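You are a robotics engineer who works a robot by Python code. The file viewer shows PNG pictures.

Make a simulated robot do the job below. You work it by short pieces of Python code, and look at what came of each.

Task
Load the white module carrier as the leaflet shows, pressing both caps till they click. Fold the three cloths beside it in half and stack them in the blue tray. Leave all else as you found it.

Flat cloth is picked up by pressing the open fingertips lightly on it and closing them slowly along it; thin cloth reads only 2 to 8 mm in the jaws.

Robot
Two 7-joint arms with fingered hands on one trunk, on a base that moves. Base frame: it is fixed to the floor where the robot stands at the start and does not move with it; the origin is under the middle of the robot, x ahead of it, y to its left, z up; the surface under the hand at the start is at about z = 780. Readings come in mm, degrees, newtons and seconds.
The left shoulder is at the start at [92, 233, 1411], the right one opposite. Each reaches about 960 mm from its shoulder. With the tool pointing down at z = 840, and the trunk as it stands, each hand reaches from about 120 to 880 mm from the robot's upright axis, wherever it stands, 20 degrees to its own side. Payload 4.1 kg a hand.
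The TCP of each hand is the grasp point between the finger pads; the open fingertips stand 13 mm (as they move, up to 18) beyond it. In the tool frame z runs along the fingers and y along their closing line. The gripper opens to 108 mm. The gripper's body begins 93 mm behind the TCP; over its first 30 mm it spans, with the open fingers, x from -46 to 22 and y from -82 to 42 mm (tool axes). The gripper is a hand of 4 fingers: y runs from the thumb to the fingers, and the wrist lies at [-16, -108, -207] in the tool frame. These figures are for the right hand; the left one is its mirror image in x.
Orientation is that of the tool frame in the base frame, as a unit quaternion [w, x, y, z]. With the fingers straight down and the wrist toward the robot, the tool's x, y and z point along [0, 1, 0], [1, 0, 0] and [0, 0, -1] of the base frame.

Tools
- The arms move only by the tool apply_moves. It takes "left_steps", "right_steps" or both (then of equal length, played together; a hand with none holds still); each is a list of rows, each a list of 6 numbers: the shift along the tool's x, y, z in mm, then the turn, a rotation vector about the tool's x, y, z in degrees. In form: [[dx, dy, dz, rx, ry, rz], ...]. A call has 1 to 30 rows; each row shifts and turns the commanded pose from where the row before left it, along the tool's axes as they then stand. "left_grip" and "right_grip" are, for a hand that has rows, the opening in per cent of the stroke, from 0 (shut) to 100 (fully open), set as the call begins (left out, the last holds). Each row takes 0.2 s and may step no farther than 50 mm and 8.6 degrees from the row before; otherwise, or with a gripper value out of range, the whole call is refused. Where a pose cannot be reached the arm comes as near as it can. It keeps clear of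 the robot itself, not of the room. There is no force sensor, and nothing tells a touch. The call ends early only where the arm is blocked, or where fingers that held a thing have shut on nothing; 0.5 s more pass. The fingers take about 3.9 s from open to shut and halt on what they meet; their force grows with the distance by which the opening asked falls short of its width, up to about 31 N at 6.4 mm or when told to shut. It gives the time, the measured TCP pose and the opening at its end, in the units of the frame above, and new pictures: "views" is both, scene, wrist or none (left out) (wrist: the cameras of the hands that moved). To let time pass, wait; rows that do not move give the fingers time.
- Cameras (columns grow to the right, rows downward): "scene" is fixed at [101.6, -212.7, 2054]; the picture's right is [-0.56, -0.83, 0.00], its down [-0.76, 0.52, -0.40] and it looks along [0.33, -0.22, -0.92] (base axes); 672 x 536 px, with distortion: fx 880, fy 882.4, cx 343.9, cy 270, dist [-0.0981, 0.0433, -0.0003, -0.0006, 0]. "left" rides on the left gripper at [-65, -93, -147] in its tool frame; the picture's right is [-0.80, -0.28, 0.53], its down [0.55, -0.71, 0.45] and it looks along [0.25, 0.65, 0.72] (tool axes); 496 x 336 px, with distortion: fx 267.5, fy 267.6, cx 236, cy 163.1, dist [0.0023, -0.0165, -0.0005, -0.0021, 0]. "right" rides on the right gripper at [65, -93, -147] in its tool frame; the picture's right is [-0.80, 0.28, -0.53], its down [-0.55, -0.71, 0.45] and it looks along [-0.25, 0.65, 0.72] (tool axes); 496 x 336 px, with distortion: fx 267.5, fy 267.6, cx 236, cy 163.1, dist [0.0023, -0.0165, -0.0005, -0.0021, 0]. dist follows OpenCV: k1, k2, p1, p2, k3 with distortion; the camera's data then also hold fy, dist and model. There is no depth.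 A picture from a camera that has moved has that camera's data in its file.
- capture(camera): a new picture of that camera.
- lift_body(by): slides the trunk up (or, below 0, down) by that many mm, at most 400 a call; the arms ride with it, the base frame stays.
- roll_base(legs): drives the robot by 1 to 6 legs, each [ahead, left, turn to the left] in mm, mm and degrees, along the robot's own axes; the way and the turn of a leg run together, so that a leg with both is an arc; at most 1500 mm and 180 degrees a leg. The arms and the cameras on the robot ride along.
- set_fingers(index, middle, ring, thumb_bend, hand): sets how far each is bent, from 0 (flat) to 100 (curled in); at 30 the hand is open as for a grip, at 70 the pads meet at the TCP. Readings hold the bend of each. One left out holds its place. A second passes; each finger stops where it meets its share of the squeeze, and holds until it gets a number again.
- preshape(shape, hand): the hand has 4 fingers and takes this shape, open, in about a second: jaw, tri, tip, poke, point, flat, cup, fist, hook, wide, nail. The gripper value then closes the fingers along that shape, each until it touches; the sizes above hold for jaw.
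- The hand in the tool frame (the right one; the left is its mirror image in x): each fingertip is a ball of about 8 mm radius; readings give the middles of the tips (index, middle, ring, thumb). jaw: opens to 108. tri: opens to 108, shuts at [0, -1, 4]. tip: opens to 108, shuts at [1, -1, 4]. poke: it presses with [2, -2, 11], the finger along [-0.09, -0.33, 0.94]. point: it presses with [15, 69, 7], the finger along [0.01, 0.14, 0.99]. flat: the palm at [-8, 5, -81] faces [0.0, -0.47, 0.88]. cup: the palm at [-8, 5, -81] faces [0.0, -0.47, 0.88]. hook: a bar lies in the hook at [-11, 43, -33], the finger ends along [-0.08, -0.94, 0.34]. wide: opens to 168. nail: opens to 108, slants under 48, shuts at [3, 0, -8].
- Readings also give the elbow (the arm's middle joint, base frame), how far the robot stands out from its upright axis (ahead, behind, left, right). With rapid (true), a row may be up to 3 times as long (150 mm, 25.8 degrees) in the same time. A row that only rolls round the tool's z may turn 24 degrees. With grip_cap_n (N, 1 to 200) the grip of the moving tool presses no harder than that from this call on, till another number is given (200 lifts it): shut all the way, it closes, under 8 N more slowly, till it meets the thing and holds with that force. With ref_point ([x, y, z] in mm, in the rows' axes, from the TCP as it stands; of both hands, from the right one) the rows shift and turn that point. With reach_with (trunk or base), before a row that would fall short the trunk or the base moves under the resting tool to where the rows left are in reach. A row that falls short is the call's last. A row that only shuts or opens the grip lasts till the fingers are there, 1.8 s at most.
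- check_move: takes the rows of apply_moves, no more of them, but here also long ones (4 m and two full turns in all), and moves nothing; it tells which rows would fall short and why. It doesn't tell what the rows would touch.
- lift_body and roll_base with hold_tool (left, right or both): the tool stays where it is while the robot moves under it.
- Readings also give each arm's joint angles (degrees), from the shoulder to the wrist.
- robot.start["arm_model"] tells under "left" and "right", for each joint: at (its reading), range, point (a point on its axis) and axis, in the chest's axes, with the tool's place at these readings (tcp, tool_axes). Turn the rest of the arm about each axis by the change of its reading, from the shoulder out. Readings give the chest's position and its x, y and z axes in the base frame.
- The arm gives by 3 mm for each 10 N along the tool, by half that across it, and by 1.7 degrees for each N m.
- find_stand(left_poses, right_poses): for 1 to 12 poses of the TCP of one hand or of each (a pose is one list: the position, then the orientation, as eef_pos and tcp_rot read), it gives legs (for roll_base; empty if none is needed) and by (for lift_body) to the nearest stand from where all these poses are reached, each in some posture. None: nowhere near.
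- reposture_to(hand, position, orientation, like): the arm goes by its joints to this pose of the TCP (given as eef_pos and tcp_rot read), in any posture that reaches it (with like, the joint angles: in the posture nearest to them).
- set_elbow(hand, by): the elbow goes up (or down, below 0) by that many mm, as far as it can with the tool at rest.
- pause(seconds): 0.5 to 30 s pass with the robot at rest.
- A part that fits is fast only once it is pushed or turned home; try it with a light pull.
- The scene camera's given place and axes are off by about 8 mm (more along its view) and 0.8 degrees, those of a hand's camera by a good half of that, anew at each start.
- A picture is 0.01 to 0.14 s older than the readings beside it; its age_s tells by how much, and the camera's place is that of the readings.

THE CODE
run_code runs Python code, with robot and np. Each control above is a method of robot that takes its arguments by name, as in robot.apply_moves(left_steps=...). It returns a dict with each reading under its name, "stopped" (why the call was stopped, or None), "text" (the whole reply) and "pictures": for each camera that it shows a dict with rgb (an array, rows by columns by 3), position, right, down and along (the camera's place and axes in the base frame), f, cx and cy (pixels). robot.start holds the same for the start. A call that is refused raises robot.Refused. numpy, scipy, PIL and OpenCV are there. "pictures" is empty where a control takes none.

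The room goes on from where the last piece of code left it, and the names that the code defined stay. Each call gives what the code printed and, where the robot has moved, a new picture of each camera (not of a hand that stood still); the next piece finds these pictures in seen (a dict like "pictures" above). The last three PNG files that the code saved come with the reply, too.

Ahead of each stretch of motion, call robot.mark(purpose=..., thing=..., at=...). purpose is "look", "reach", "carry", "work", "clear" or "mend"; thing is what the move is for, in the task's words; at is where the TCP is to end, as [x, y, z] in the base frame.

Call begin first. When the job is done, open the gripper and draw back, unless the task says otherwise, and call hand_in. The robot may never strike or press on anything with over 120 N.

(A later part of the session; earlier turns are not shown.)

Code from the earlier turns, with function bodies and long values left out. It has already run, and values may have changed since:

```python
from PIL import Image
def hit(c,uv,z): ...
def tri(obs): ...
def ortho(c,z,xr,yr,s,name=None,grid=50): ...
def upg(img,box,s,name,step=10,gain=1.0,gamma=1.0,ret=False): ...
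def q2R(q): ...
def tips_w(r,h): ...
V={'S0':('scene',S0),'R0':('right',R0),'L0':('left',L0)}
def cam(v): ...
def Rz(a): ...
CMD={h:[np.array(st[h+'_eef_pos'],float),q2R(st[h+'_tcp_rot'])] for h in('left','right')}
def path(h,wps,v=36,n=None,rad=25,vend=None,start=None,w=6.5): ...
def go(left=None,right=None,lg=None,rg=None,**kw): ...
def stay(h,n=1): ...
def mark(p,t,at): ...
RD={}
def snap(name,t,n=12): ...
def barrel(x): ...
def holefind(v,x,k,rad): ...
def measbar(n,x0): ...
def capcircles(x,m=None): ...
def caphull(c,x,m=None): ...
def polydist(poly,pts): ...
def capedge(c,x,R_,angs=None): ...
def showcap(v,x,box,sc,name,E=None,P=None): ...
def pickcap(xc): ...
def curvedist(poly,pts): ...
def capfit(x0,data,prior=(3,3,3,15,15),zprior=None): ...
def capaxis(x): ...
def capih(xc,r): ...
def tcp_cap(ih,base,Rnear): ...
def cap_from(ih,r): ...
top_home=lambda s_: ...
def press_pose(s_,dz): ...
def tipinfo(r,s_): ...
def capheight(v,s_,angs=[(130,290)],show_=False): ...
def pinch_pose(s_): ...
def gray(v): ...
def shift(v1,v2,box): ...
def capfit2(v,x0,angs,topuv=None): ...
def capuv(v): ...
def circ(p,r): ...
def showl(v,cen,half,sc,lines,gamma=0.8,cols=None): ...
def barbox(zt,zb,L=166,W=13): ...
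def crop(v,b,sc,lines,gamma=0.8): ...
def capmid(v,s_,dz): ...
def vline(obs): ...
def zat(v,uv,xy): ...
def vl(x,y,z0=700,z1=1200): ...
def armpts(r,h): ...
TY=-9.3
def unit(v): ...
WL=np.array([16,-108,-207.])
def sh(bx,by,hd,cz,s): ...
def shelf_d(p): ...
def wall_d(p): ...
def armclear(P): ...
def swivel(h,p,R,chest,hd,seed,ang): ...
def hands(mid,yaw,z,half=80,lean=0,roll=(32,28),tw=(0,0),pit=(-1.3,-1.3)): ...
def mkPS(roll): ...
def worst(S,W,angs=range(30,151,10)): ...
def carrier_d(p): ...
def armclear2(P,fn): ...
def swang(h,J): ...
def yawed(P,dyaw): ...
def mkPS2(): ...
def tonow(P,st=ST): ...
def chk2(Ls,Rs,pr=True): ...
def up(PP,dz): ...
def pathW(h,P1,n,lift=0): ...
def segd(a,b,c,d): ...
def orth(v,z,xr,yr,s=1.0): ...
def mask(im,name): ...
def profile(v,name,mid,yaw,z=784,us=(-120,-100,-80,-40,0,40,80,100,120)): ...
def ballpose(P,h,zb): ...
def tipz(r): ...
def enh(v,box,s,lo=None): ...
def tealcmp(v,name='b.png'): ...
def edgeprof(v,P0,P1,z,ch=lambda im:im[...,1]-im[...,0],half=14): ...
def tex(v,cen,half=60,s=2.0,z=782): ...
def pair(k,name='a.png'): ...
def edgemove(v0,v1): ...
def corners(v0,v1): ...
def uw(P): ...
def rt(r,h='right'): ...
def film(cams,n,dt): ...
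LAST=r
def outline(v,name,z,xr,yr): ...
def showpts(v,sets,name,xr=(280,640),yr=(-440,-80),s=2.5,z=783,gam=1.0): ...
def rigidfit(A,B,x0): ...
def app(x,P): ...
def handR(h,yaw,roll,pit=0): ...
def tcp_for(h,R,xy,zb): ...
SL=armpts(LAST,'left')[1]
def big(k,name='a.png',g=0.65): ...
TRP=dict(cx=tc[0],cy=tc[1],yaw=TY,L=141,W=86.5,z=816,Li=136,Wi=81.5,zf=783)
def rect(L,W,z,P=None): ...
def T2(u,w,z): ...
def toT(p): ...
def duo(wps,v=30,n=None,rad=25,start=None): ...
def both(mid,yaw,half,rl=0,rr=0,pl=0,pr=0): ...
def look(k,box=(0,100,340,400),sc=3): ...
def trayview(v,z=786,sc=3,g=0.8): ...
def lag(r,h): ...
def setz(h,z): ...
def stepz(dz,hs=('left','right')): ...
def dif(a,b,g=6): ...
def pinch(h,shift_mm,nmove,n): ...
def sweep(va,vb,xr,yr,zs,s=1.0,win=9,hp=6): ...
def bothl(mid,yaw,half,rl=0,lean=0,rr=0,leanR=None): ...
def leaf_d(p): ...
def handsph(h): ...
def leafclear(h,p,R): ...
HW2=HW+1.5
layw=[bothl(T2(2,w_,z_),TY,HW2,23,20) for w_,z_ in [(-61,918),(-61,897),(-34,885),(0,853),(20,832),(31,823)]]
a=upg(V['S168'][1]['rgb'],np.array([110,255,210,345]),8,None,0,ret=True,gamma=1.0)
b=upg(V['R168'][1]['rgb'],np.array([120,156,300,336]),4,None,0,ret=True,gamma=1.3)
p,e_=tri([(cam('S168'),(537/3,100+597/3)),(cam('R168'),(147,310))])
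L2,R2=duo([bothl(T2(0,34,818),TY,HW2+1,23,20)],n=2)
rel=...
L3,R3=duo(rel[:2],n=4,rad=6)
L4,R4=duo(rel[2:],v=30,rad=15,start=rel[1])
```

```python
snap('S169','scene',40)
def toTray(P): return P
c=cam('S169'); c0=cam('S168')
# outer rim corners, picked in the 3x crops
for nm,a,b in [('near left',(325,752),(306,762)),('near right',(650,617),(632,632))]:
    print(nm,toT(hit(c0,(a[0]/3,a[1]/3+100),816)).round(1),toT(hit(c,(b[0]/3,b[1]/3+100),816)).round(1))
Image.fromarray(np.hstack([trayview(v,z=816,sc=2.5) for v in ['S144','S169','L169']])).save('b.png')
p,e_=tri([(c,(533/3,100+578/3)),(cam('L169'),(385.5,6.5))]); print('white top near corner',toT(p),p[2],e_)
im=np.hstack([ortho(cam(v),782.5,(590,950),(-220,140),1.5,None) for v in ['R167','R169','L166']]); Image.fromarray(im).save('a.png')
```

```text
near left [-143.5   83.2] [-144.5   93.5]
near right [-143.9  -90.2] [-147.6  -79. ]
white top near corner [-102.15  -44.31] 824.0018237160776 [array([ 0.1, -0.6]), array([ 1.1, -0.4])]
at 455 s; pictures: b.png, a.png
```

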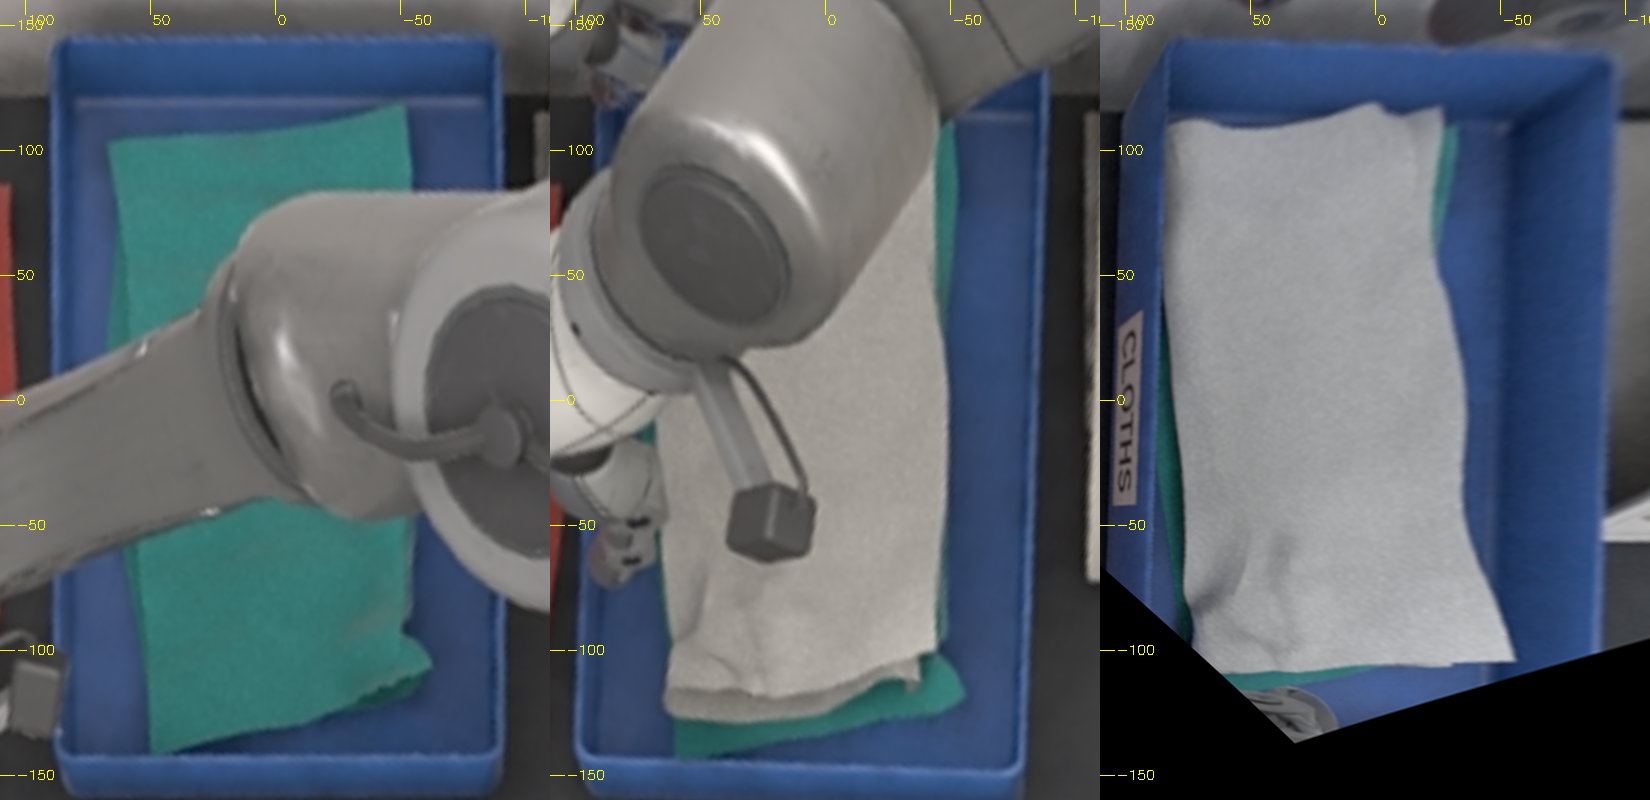

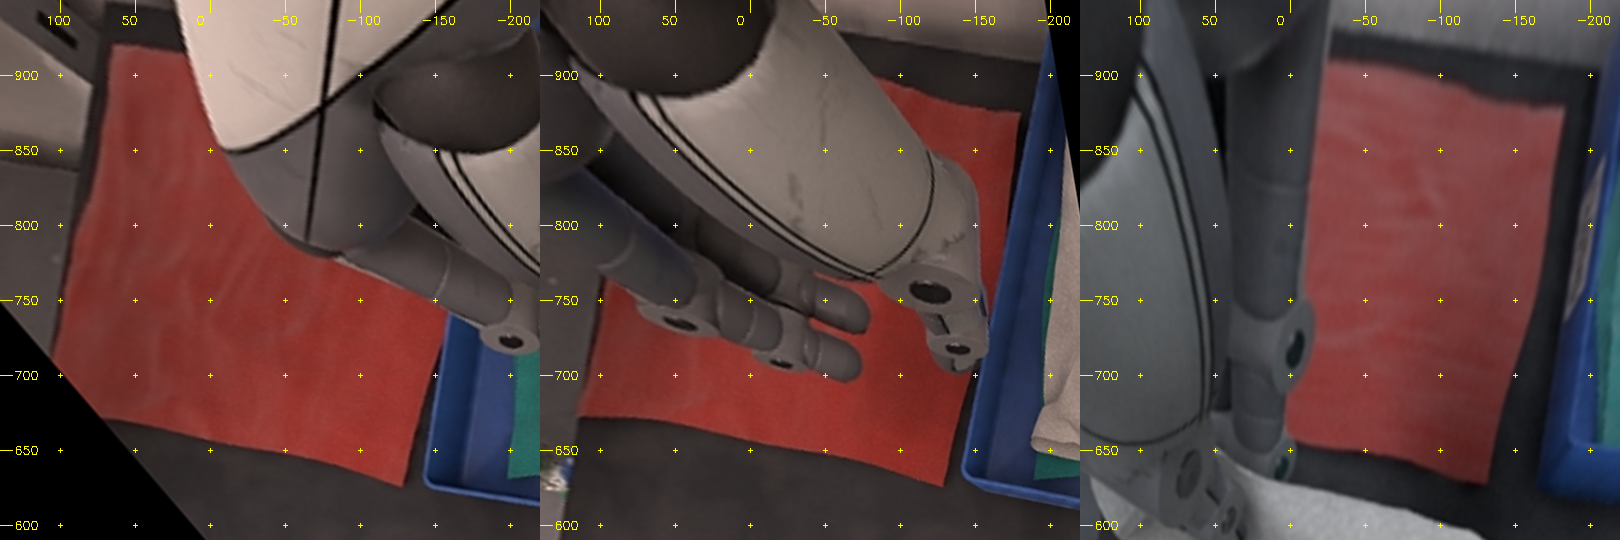

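```python
tc=T2(-2,5,0)[:2]; TY=-11.3; tu=Rz(TY)[:2,0]; tw=Rz(TY)[:2,1]; TRP.update(cx=tc[0],cy=tc[1],yaw=TY)
Image.fromarray(crop('S169',(40,140,240,370),4,[rect(142,87,816)])).save('s.png')
RY=-10.8; ru=Rz(RY)[:2,0]; rw=Rz(RY)[:2,1]; RN=np.array([686,-14.])
RRr=handR('right',RY,0,-0.8); PRr=RN-14*rw
rp=path('right',[(np.r_[PRr+[-8,-30],850],RRr),(np.r_[PRr,812],RRr),(np.r_[PRr,794.6],RRr)],v=16,rad=20)
lp=path('left',[(CMD['left'][0]+[0,-10,62],handR('left',TY,19,0))],n=7)
lp=lp+[lp[-1]]*(len(rp)-len(lp)); print(len(rp))
def selfclear(a,b): return min(np.linalg.norm(a[0]+a[1]@np.array(c,float)-b[0]-b[1]@np.array(d,float))-r1-r2 for c,r1 in handsph('left') for d,r2 in handsph('right'))
print([round(selfclear(a,b)) for a,b in zip(lp,rp)]); chk2(lp,rp)
def trail(pts,p0,corners,cen,Lc=192):
    P=np.array(p0,float); th=0; d0=cen-P; out=[]
    for q in pts:
        q=np.array(q,float); n=int(np.linalg.norm(q-P))+1; st=(q-P)/n
        for _ in range(n):
            d=Rz(th)[:2,:2]@unit(d0); th+=np.degrees(-(d[0]*st[1]-d[1]*st[0])/Lc); P=P+st
            out.append(P+(corners-p0)@Rz(th)[:2,:2].T)
    return th,out
corn=np.array([[920,65],[876,-180],[626,-129],[660,50],[873,-53.]]); p0=RN-24*rw
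TC=T2(-143,89,0)[:2]; print('tray corner',TC)
for pts in [[(560,-15),(372,-135)],[(540,-12),(372,-140)],[(520,-8),(372,-150)],[(580,-19),(372,-135)],[(520,-8),(430,-70),(372,-165)]]:
    th,out=trail(pts,p0,corn,np.array([772,-42.]))
    cl=[]
    for C in out:
        a,b=C[2],C[1]; t=np.clip((TC-a)@(b-a)/((b-a)@(b-a)),0,1); q=a+t*(b-a); sgn=np.sign(np.cross(b-a,TC-a)) if 0<t<1 else -1
        cl.append(-sgn*np.linalg.norm(TC-q))
    print(pts,'yaw',round(RY+th),'far pinch',out[-1][4].round(),'FR',out[-1][1].round(),'min gap',round(min(cl)))
```

```text
16
[35, 35, 42, 51, 55, 57, 55, 53, 49, 45, 43, 43, 46, 52, 57, 58]
every row is in reach
tray corner [ 627.55 -152.2 ]
[(560, -15), (372, -135)] yaw 12 far pinch [555. -75.] FR [ 606. -191.] min gap -31
[(540, -12), (372, -140)] yaw 14 far pinch [552. -74.] FR [ 608. -188.] min gap -27
[(520, -8), (372, -150)] yaw 17 far pinch [548. -74.] FR [ 611. -184.] min gap -24
[(580, -19), (372, -135)] yaw 11 far pinch [556. -79.] FR [ 605. -196.] min gap -36
[(520, -8), (430, -70), (372, -165)] yaw 22 far pinch [541. -73.] FR [ 613. -178.] min gap -17
at 455 s; pictures: scene, s.png
```

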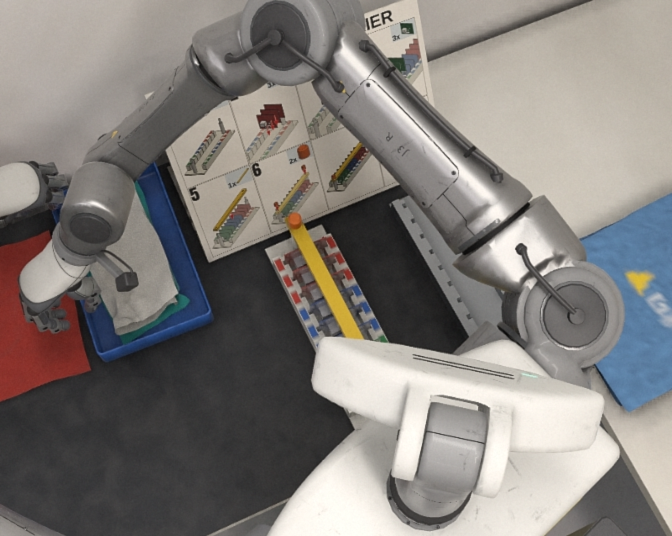

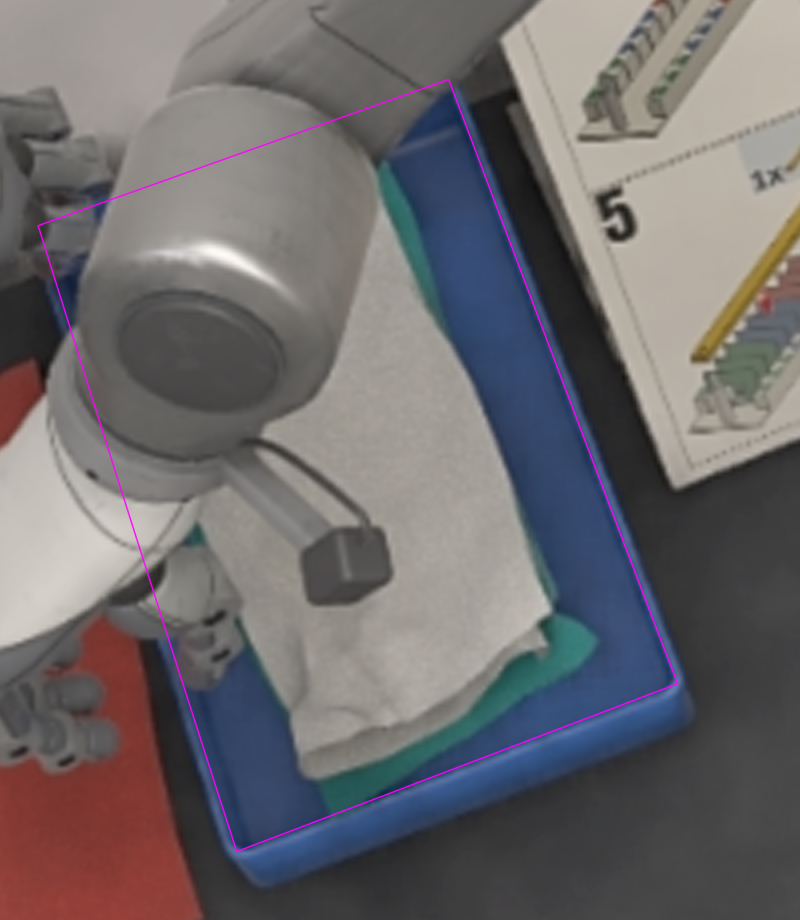

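```python
CL='red'
mark('reach','red cloth',rp[-1][0])
r=go(left=lp,right=rp,rg=97)
print(tips_w(r,'right').round(1))
look(170,box=(0,150,260,480),sc=3)
im=np.hstack([ortho(cam(v),782.5,(590,950),(-220,140),1.5,None) for v in ['R170','L170']]); Image.fromarray(im).save('b.png')
```

```text
left t 459.2 pos [ 833.4 -199.2  986.3] err [ 0.43  0.63 -0.7 ] roterr [-0.22 -0.    0.07] w 26.2 q [ 82.  43. -75.  76. 119. -55. -76.]
right t 459.2 pos [682.4 -27.6 794.2] err [-0.98  0.15 -0.4 ] roterr [ 0.11 -0.05 -0.02] w 104.9 q [  87.   -0. -120.   46.  -28.   19.  135.]
[[685.6  33.2 791.1]
 [703.1  29.8 790.8]
 [721.2  27.  794.4]
 [677.9 -87.9 791.3]]
at 459 s; pictures: scene, right, left, s.png, a.png, b.png
```

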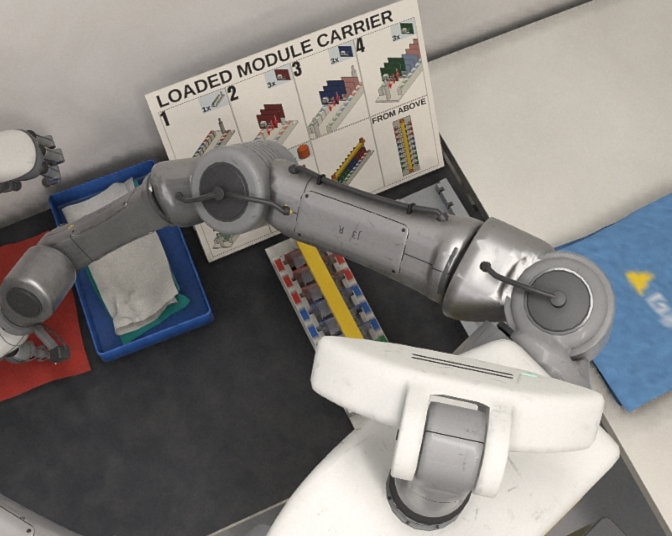

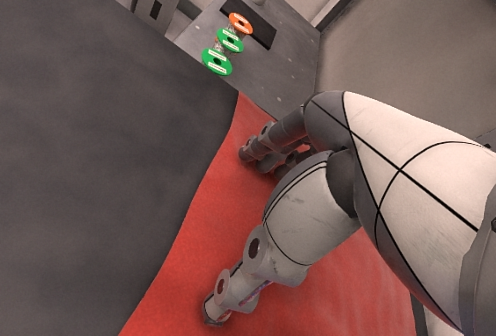

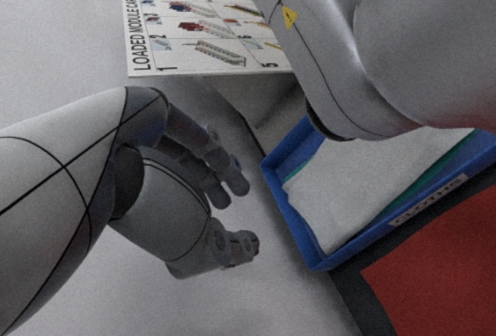

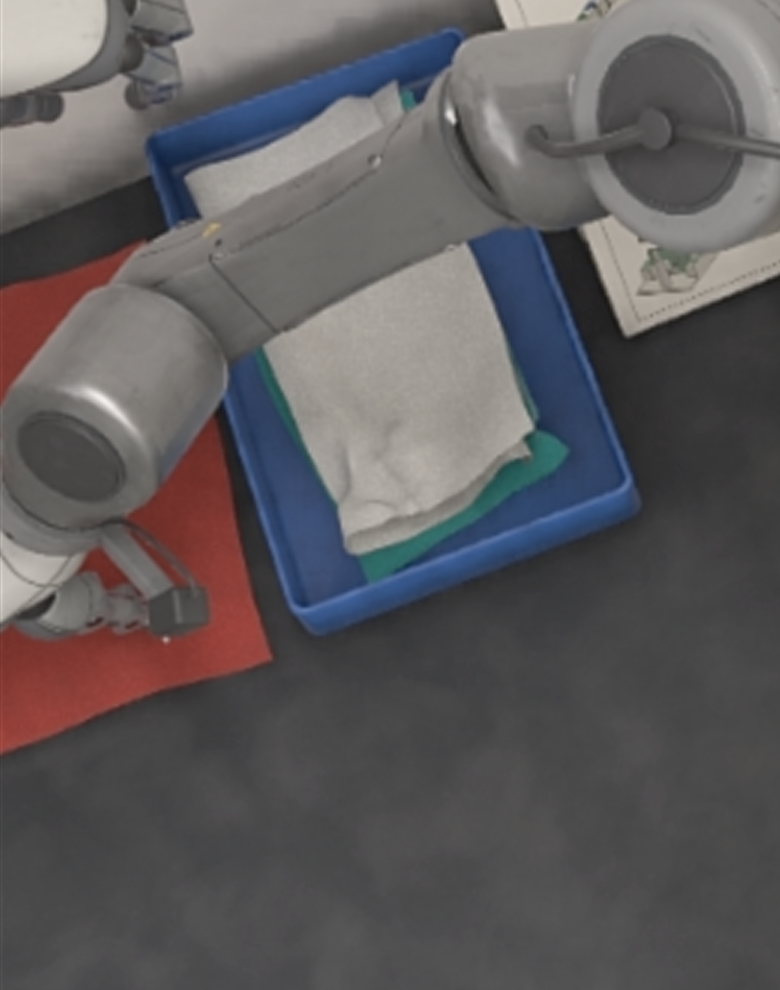

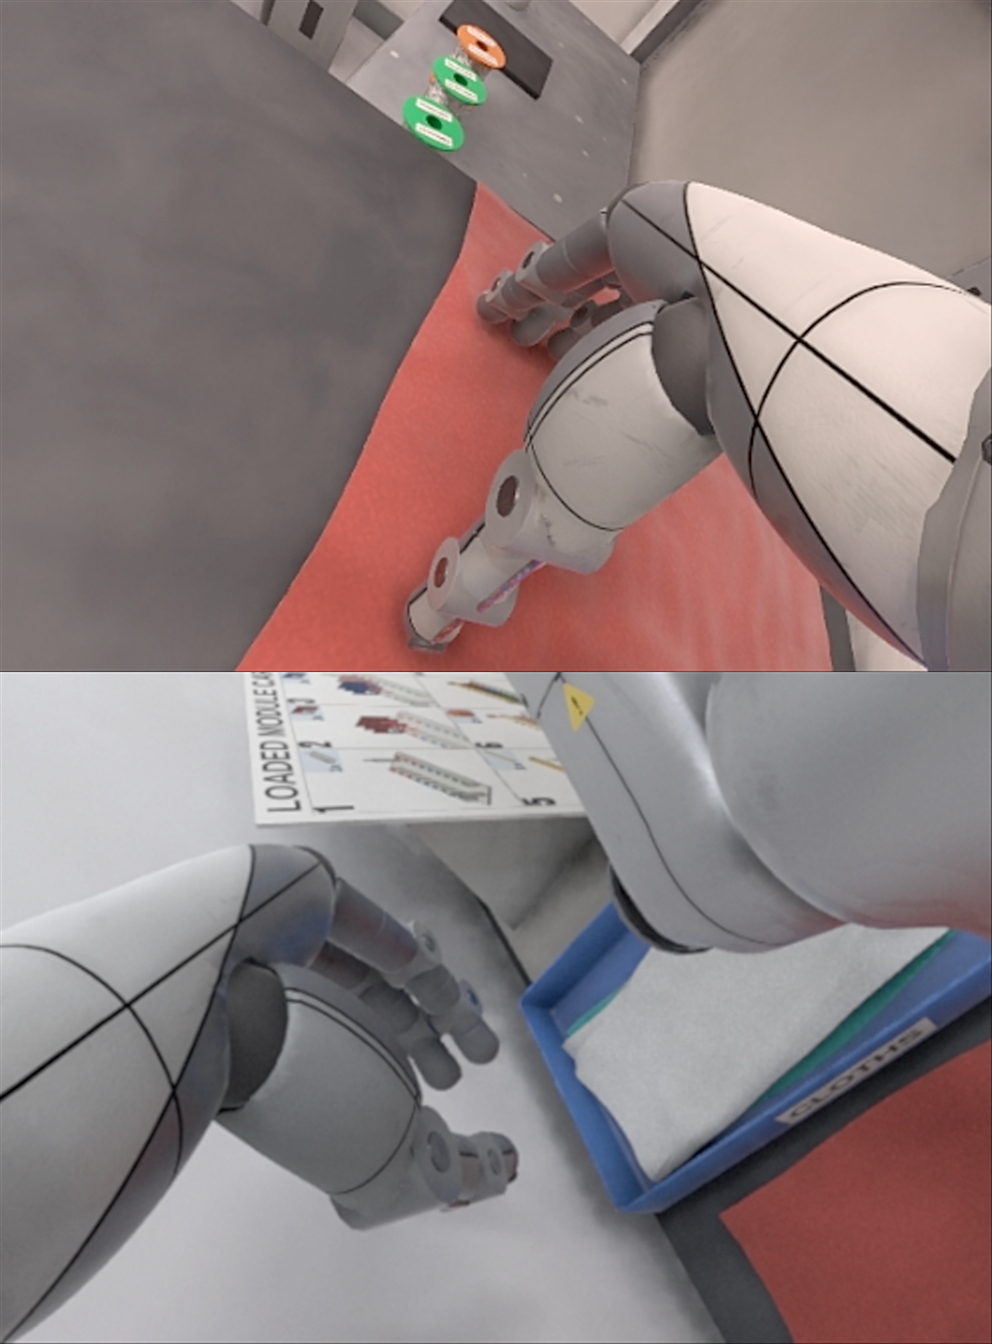

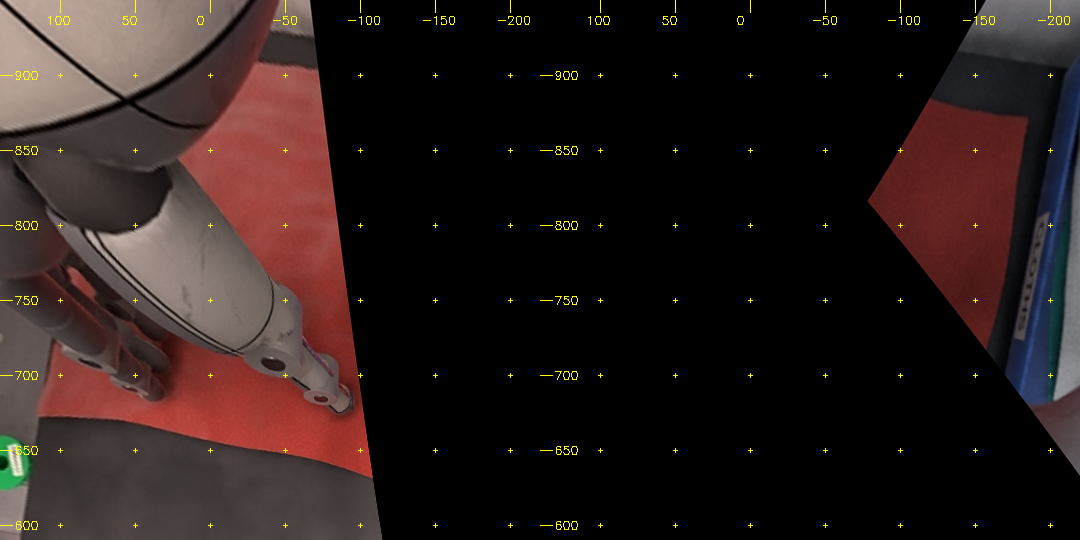

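```python
for k in RD:
    if k[0]=='S' and 112<=int(k[1:])<=134:
        r_=RD[k]
        for h in ('right','left'):
            R_=q2R(r_[h+'_tcp_rot'])
            print(k,r_['time_s'],h,r_[h+'_eef_pos'],r_[h+'_shape'],r_[h+'_gripper_width'],r_[h+'_bend'],tips_w(r_,h)[:,2].round(1),'xz,yz',np.degrees(R_[2,:2]).round(1))
print(np.degrees(q2R(LAST['right_tcp_rot'])[2,:2]).round(1))
```

```text
S112 300.3 right [376.1, -247.3, 800.3] tip 56.4 [49.0, 93.0, 95.0, 49.0] [796.1 852.3 863.6 797. ] xz,yz [-11.5   2. ]
S112 300.3 left [531.9, -283.9, 798.6] tip 54.0 [49.0, 93.0, 95.0, 50.0] [797.  845.9 862.1 796.1] xz,yz [32.   2.7]
S114 303.5 right [375.1, -244.4, 793.4] tip 50.7 [60.0, 94.0, 95.0, 37.0] [790.3 846.1 856.7 791.5] xz,yz [-11.5   2.1]
S114 303.5 left [529.4, -282.3, 792.6] tip 47.1 [59.0, 94.0, 95.0, 38.0] [789.6 840.7 856.1 790.2] xz,yz [32.1  2.6]
S115 310.4 right [374.3, -247.2, 795.2] tip 0.0 [72.0, 100.0, 100.0, 70.0] [792.3 860.2 869.9 789.3] xz,yz [-11.6   1.4]
S115 310.4 left [530.7, -280.9, 793.6] tip 0.0 [71.0, 94.0, 97.0, 70.0] [790.5 842.6 859.7 790.9] xz,yz [32.3  2.4]
S116 313.9 right [375.6, -245.2, 810.0] tip 0.0 [69.0, 95.0, 97.0, 70.0] [804.9 865.6 876.8 806.1] xz,yz [-11.6   1.9]
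S116 313.9 left [530.7, -280.4, 808.5] tip 0.0 [70.0, 100.0, 100.0, 70.0] [804.5 867.2 883.6 806.3] xz,yz [32.   2.7]
S117 318.8 right [360.9, -242.4, 793.2] jaw 82.5 [40.0, 40.0, 40.0, 39.0] [789.1 789.7 793.9 789.4] xz,yz [0.1 1. ]
S117 318.8 left [545.0, -283.7, 791.4] tip 81.5 [39.0, 93.0, 95.0, 41.0] [789.3 838.5 855.2 789.9] xz,yz [32.   2.6]
S118 321.2 right [361.3, -242.2, 794.0] jaw 58.0 [49.0, 49.0, 49.0, 47.0] [789.3 790.2 793.9 790.9] xz,yz [-0.   0.9]
S118 321.2 left [545.0, -283.4, 792.0] tip 56.4 [49.0, 93.0, 95.0, 49.0] [790.5 839.2 855.8 790.1] xz,yz [32.1  2.3]
S119 323.5 right [361.0, -242.0, 793.6] jaw 54.3 [50.0, 49.0, 52.0, 50.0] [789.4 789.1 794.  789.8] xz,yz [0.1 1. ]
S119 323.5 left [545.3, -284.2, 791.4] tip 58.1 [51.0, 93.0, 95.0, 46.0] [788.7 838.5 855.2 788.7] xz,yz [32.3  2.1]
S122 324.8 right [361.7, -242.2, 793.7] jaw 50.2 [51.0, 51.0, 52.0, 52.0] [790.1 789.8 793.8 790.6] xz,yz [0.  0.3]
S122 324.8 left [545.2, -284.6, 791.9] tip 53.2 [51.0, 93.0, 95.0, 48.0] [789.3 839.  855.7 790.7] xz,yz [32.2  2.2]
S123 325.8 right [361.6, -242.0, 793.2] jaw 50.5 [51.0, 51.0, 52.0, 51.0] [789.9 789.9 793.6 788.8] xz,yz [-0.1  0.8]
S123 325.8 left [544.8, -285.3, 806.4] tip 66.5 [46.0, 93.0, 95.0, 44.0] [804.2 853.5 870.2 804.5] xz,yz [32.3  2.2]
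S124 327.1 right [361.2, -242.0, 793.6] jaw 49.8 [51.0, 51.0, 52.0, 53.0] [790.  790.2 793.7 789.5] xz,yz [0.  0.3]
S124 327.1 left [544.7, -285.2, 806.2] tip 66.7 [46.0, 93.0, 95.0, 44.0] [804.  853.3 870.  804.3] xz,yz [32.3  2.2]
S125 328.0 right [361.3, -242.0, 793.5] jaw 52.6 [51.0, 51.0, 52.0, 50.0] [790.  790.2 793.7 789.8] xz,yz [-0.1  0.5]
S125 328.0 left [544.7, -285.3, 806.2] tip 66.7 [46.0, 93.0, 95.0, 44.0] [804.  853.3 870.  804.3] xz,yz [32.3  2.2]
S126 333.3 right [361.4, -242.0, 793.2] jaw 51.5 [51.0, 51.0, 52.0, 49.0] [789.7 789.9 793.5 791.8] xz,yz [-0.1  0.6]
S126 333.3 left [544.7, -285.4, 806.1] tip 66.7 [46.0, 93.0, 95.0, 44.0] [803.9 853.2 869.9 804.2] xz,yz [32.3  2.2]
S127 334.0 right [360.9, -242.2, 794.7] jaw 50.9 [52.0, 51.0, 52.0, 49.0] [791.2 791.4 794.9 793.3] xz,yz [-0.1  0.5]
S127 334.0 left [544.8, -285.4, 806.1] tip 66.7 [46.0, 93.0, 95.0, 44.0] [803.9 853.2 869.9 804.2] xz,yz [32.2  2.2]
S128 337.0 right [361.4, -242.5, 802.7] jaw 50.9 [52.0, 51.0, 52.0, 49.0] [799.2 799.4 803.  801.3] xz,yz [-0.1  0.6]
S128 337.0 left [544.8, -285.4, 806.1] tip 66.7 [46.0, 93.0, 95.0, 44.0] [803.9 853.2 869.9 804.2] xz,yz [32.3  2.2]
S129 338.9 right [359.5, -245.0, 793.5] jaw 86.6 [38.0, 38.0, 38.0, 38.0] [789.8 789.6 793.7 790.4] xz,yz [-0.1  0.6]
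S129 338.9 left [544.7, -285.4, 806.1] tip 66.7 [46.0, 93.0, 95.0, 44.0] [803.9 853.2 869.9 804.2] xz,yz [32.3  2.2]
S130 343.0 right [359.0, -244.7, 794.6] jaw 0.0 [70.0, 71.0, 71.0, 70.0] [790.4 790.3 793.5 792. ] xz,yz [0.1 0.6]
S130 343.0 left [544.6, -285.6, 806.2] tip 66.7 [46.0, 93.0, 95.0, 44.0] [804.  853.3 870.  804.3] xz,yz [32.3  2.2]
S131 347.0 right [358.8, -244.8, 794.6] jaw 0.0 [70.0, 71.0, 71.0, 71.0] [790.4 790.3 793.5 792. ] xz,yz [0.1 0.6]
S131 347.0 left [533.5, -263.5, 805.7] jaw 83.2 [40.0, 40.0, 40.0, 39.0] [796.4 807.3 820.2 806.1] xz,yz [30.6 -0.2]
S132 351.8 right [358.7, -245.1, 794.6] jaw 0.0 [70.0, 71.0, 71.0, 71.0] [790.4 790.3 793.5 792. ] xz,yz [0.1 0.6]
S132 351.8 left [531.9, -267.0, 799.3] jaw 0.0 [62.0, 71.0, 72.0, 70.0] [788.4 799.7 813.5 793.8] xz,yz [30.6  2. ]
S133 357.6 right [358.8, -244.9, 794.6] jaw 0.0 [70.0, 71.0, 71.0, 71.0] [790.4 790.3 793.5 792. ] xz,yz [0.1 0.6]
S133 357.6 left [537.3, -272.1, 798.7] jaw 103.9 [31.0, 32.0, 31.0, 31.0] [794.7 793.4 797.8 796.8] xz,yz [ 0.3 -0.5]
S134 367.4 right [358.9, -244.9, 794.6] jaw 0.0 [70.0, 71.0, 71.0, 71.0] [790.4 790.3 793.5 792. ] xz,yz [0.1 0.6]
S134 367.4 left [540.6, -257.4, 794.3] jaw 0.0 [70.0, 70.0, 72.0, 70.0] [790.  788.5 794.4 791.3] xz,yz [ 0.3 -0.5]
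[-0.   0.7]
at 459 s; pictures: none, as the robot has not moved
```

```python
def feel(h,step=0.6,nmax=5,thr=0.55):
    b=lag(LAST,h); zs=[]
    for k in range(nmax):
        r=go(**{h:[setz(h,CMD[h][0][2]-step)]}); zs.append(r[h+'_eef_pos'][2]); 
        if lag(r,h)-b>thr: break
    print('baseline',round(b,2),'z',zs,'lag',round(lag(r,h)-b,2)); return b,zs
b,zs=feel('right')
```

```text
right t 459.7 pos [682.7 -28.1 794.1] err [-0.68 -0.35  0.1 ] roterr [ 0.11 -0.05 -0.02] w 104.9 q [  87.    0. -120.   46.  -28.   19.  135.]
right t 460.4 pos [683.1 -27.5 793.3] err [-0.28  0.25 -0.1 ] roterr [ 0.11 -0.05 -0.02] w 104.9 q [  86.   -0. -120.   45.  -28.   19.  135.]
right t 460.9 pos [683.1 -27.7 792.6] err [-0.28  0.05 -0.2 ] roterr [ 0.11 -0.05 -0.02] w 104.9 q [  86.   -0. -120.   45.  -28.   19.  135.]
right t 461.3 pos [682.5 -27.5 792.2] err [-0.88  0.25  0.  ] roterr [ 0.11 -0.05 -0.02] w 104.9 q [  86.   -0. -120.   45.  -28.   19.  135.]
right t 461.7 pos [682.6 -27.7 791.9] err [-0.78  0.05  0.3 ] roterr [ 0.11 -0.05 -0.02] w 104.9 q [  86.   -0. -120.   45.  -28.   19.  135.]
baseline -0.4 z [794.1, 793.3, 792.6, 792.2, 791.9] lag 0.7
at 462 s; pictures: scene
```

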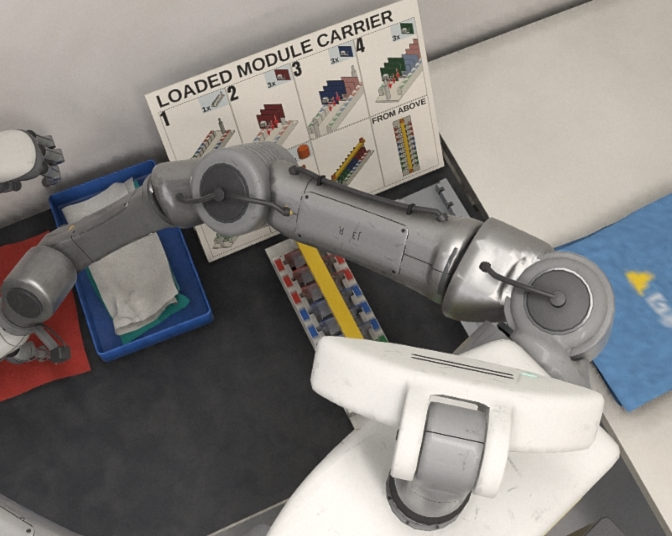

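```python
r=go(right=[setz('right',792.35)])
def pinch2(h,shift_mm,dz,nmove,n,nz=8):
    p,R=CMD[h]; d=-R[:,1].copy(); d[2]=0; d=unit(d)
    ps=[(p+d*shift_mm*min(1,(k+1)/nmove)-np.array([0,0,dz*min(1,(k+1)/nz)]),R) for k in range(n)]
    mark('reach',CL+' cloth',ps[-1][0])
    return go(**{h:ps, ('lg' if h=='left' else 'rg'):0})
r=pinch2('right',8,0.5,17,19)
print(r['stopped'],r['right_fingertips'],r['right_bend'])
look(171,box=(0,150,260,480),sc=3)
im=np.hstack([ortho(cam(v),782.5,(590,950),(-220,140),1.5,None) for v in ['R171','S171']]); Image.fromarray(im).save('b.png')
```

```text
right t 461.9 pos [682.6 -27.8 791.9] err [-0.78 -0.05 -0.45] roterr [ 0.11 -0.05 -0.02] w 104.9 q [  86.   -0. -120.   45.  -28.   19.  135.]
right t 470.6 pos [680.6 -35.6 792. ] err [-1.28  0.01  0.15] roterr [ 0.11 -0.05 -0.02] w 0.0 q [  87.    1. -120.   48.  -29.   18.  136.]
None [[9.2, -0.6, 3.8], [-9.2, -0.8, 2.8], [-27.1, 0.4, 1.2], [0.6, -12.0, 2.8]] [71.0, 72.0, 72.0, 65.0]
at 471 s; pictures: scene, right, s.png, a.png, b.png
```

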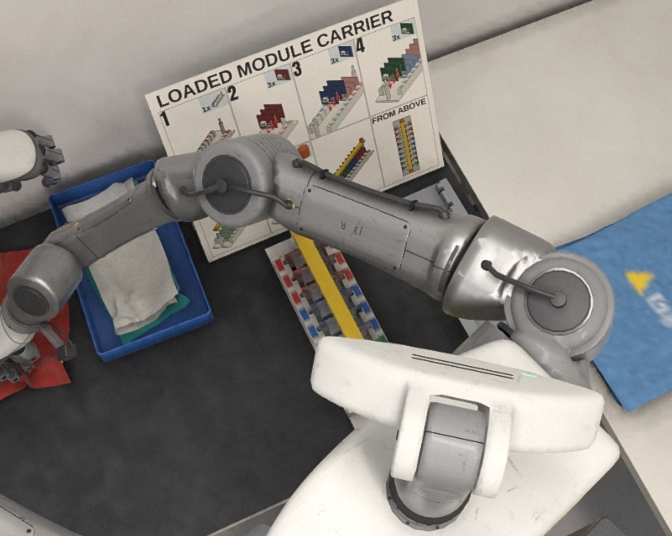

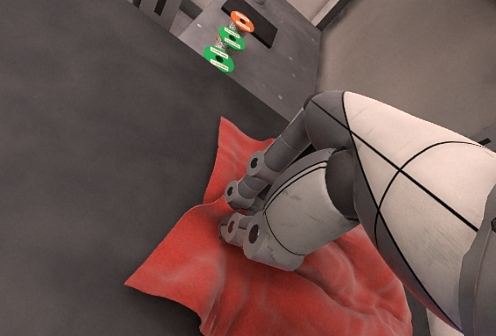

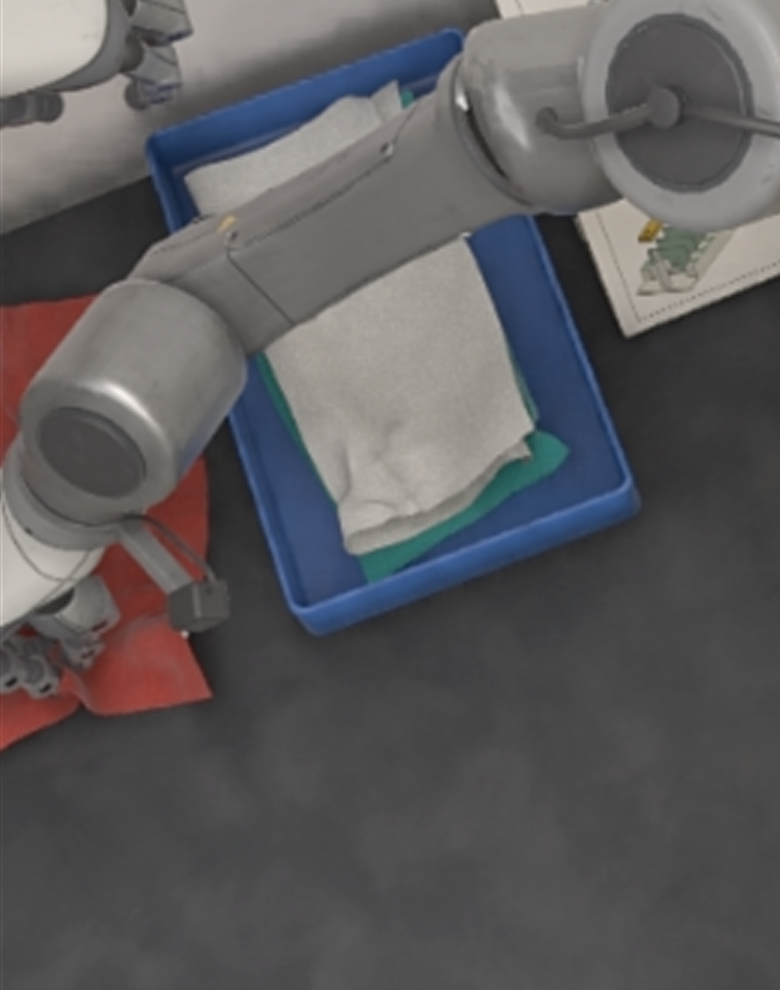

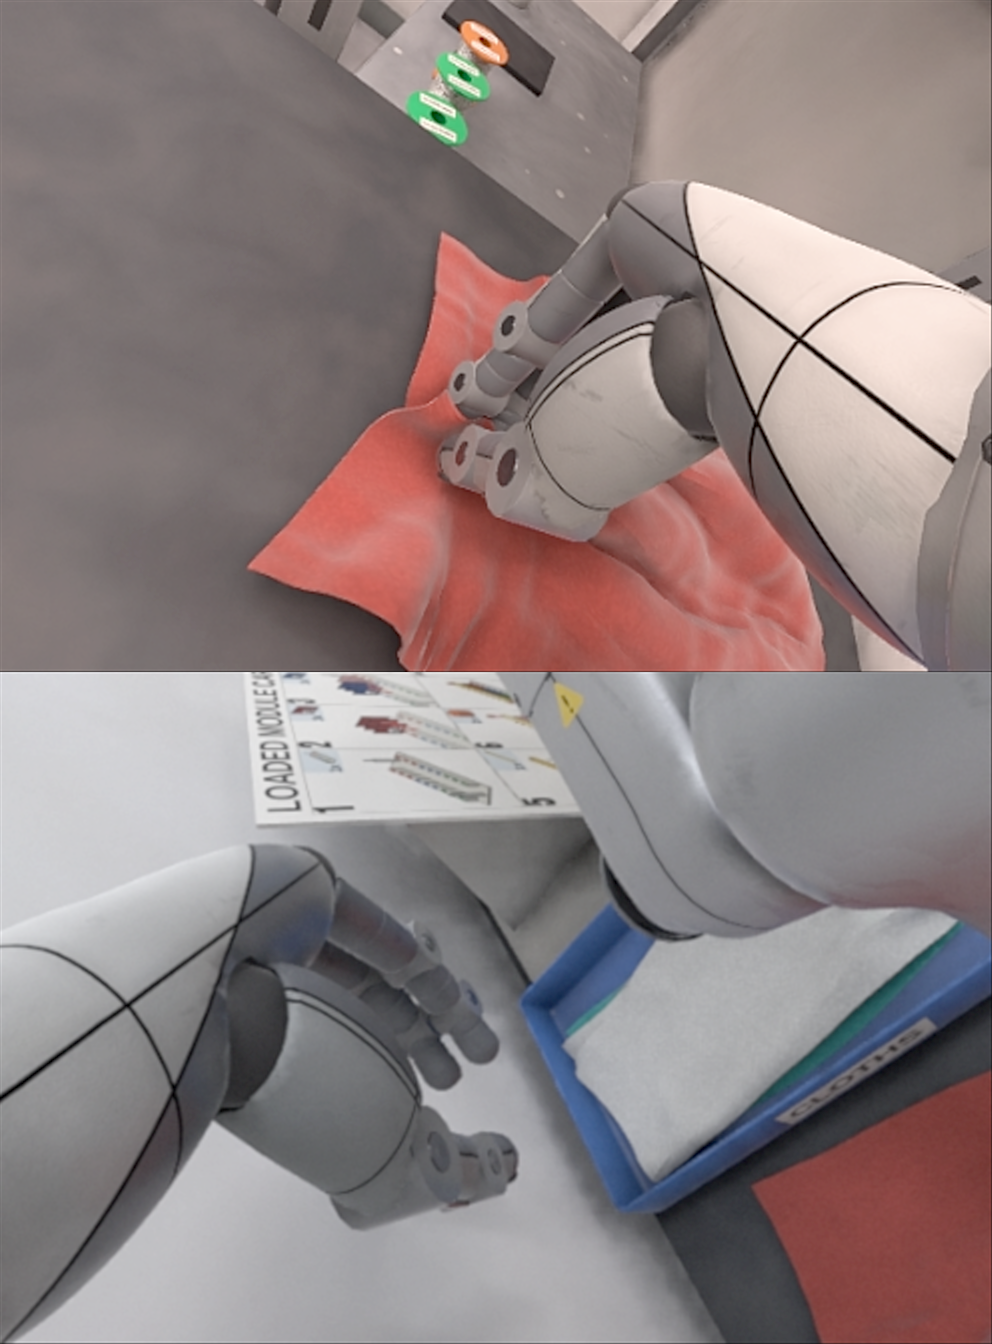

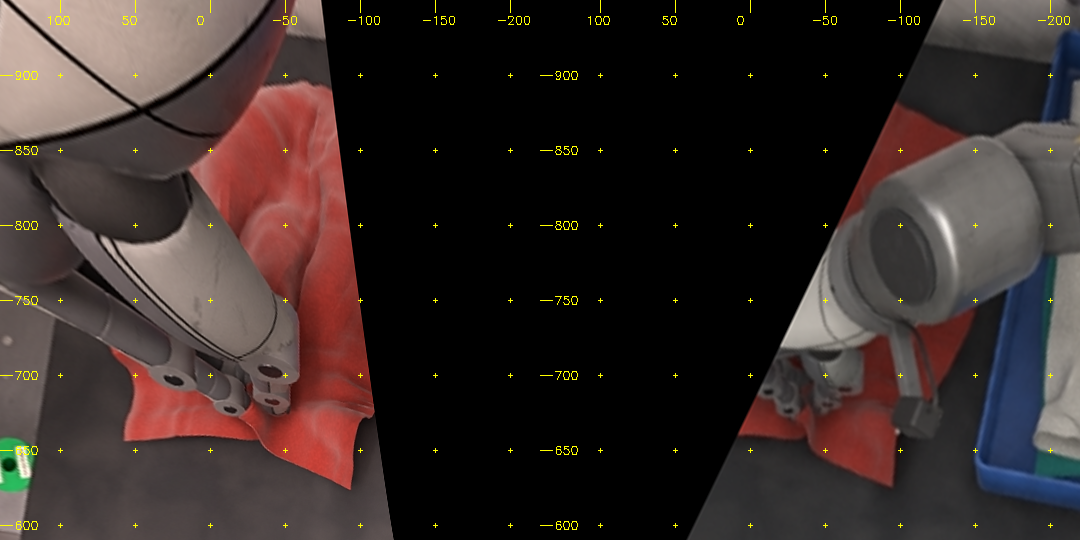

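```python
p,R=CMD['right']
mark('mend','red cloth',np.r_[PRr,792])
ps=[(p+np.r_[rw,0]*9*min(1,(k+1)/15)+[0,0,0.1],R) for k in range(17)]
r=go(right=ps,rg=90)
print(r['stopped'],r['right_fingertips'],r['right_bend'])
look(172,box=(0,150,260,480),sc=3)
im=np.hstack([ortho(cam(v),782.5,(590,950),(-220,140),1.5,None) for v in ['R172','S172']]); Image.fromarray(im).save('b.png')
```

```text
right t 474.8 pos [682.5 -27.2 792.1] err [-1.06 -0.43  0.15] roterr [ 0.11 -0.05 -0.02] w 86.6 q [  86.   -0. -120.   45.  -28.   19.  135.]
None [[8.1, 47.6, 4.0], [-9.9, 50.8, 3.4], [-27.3, 46.1, 0.0], [-6.4, -50.5, 2.6]] [40.0, 38.0, 42.0, 37.0]
at 475 s; pictures: scene, right, s.png, a.png, b.png
```

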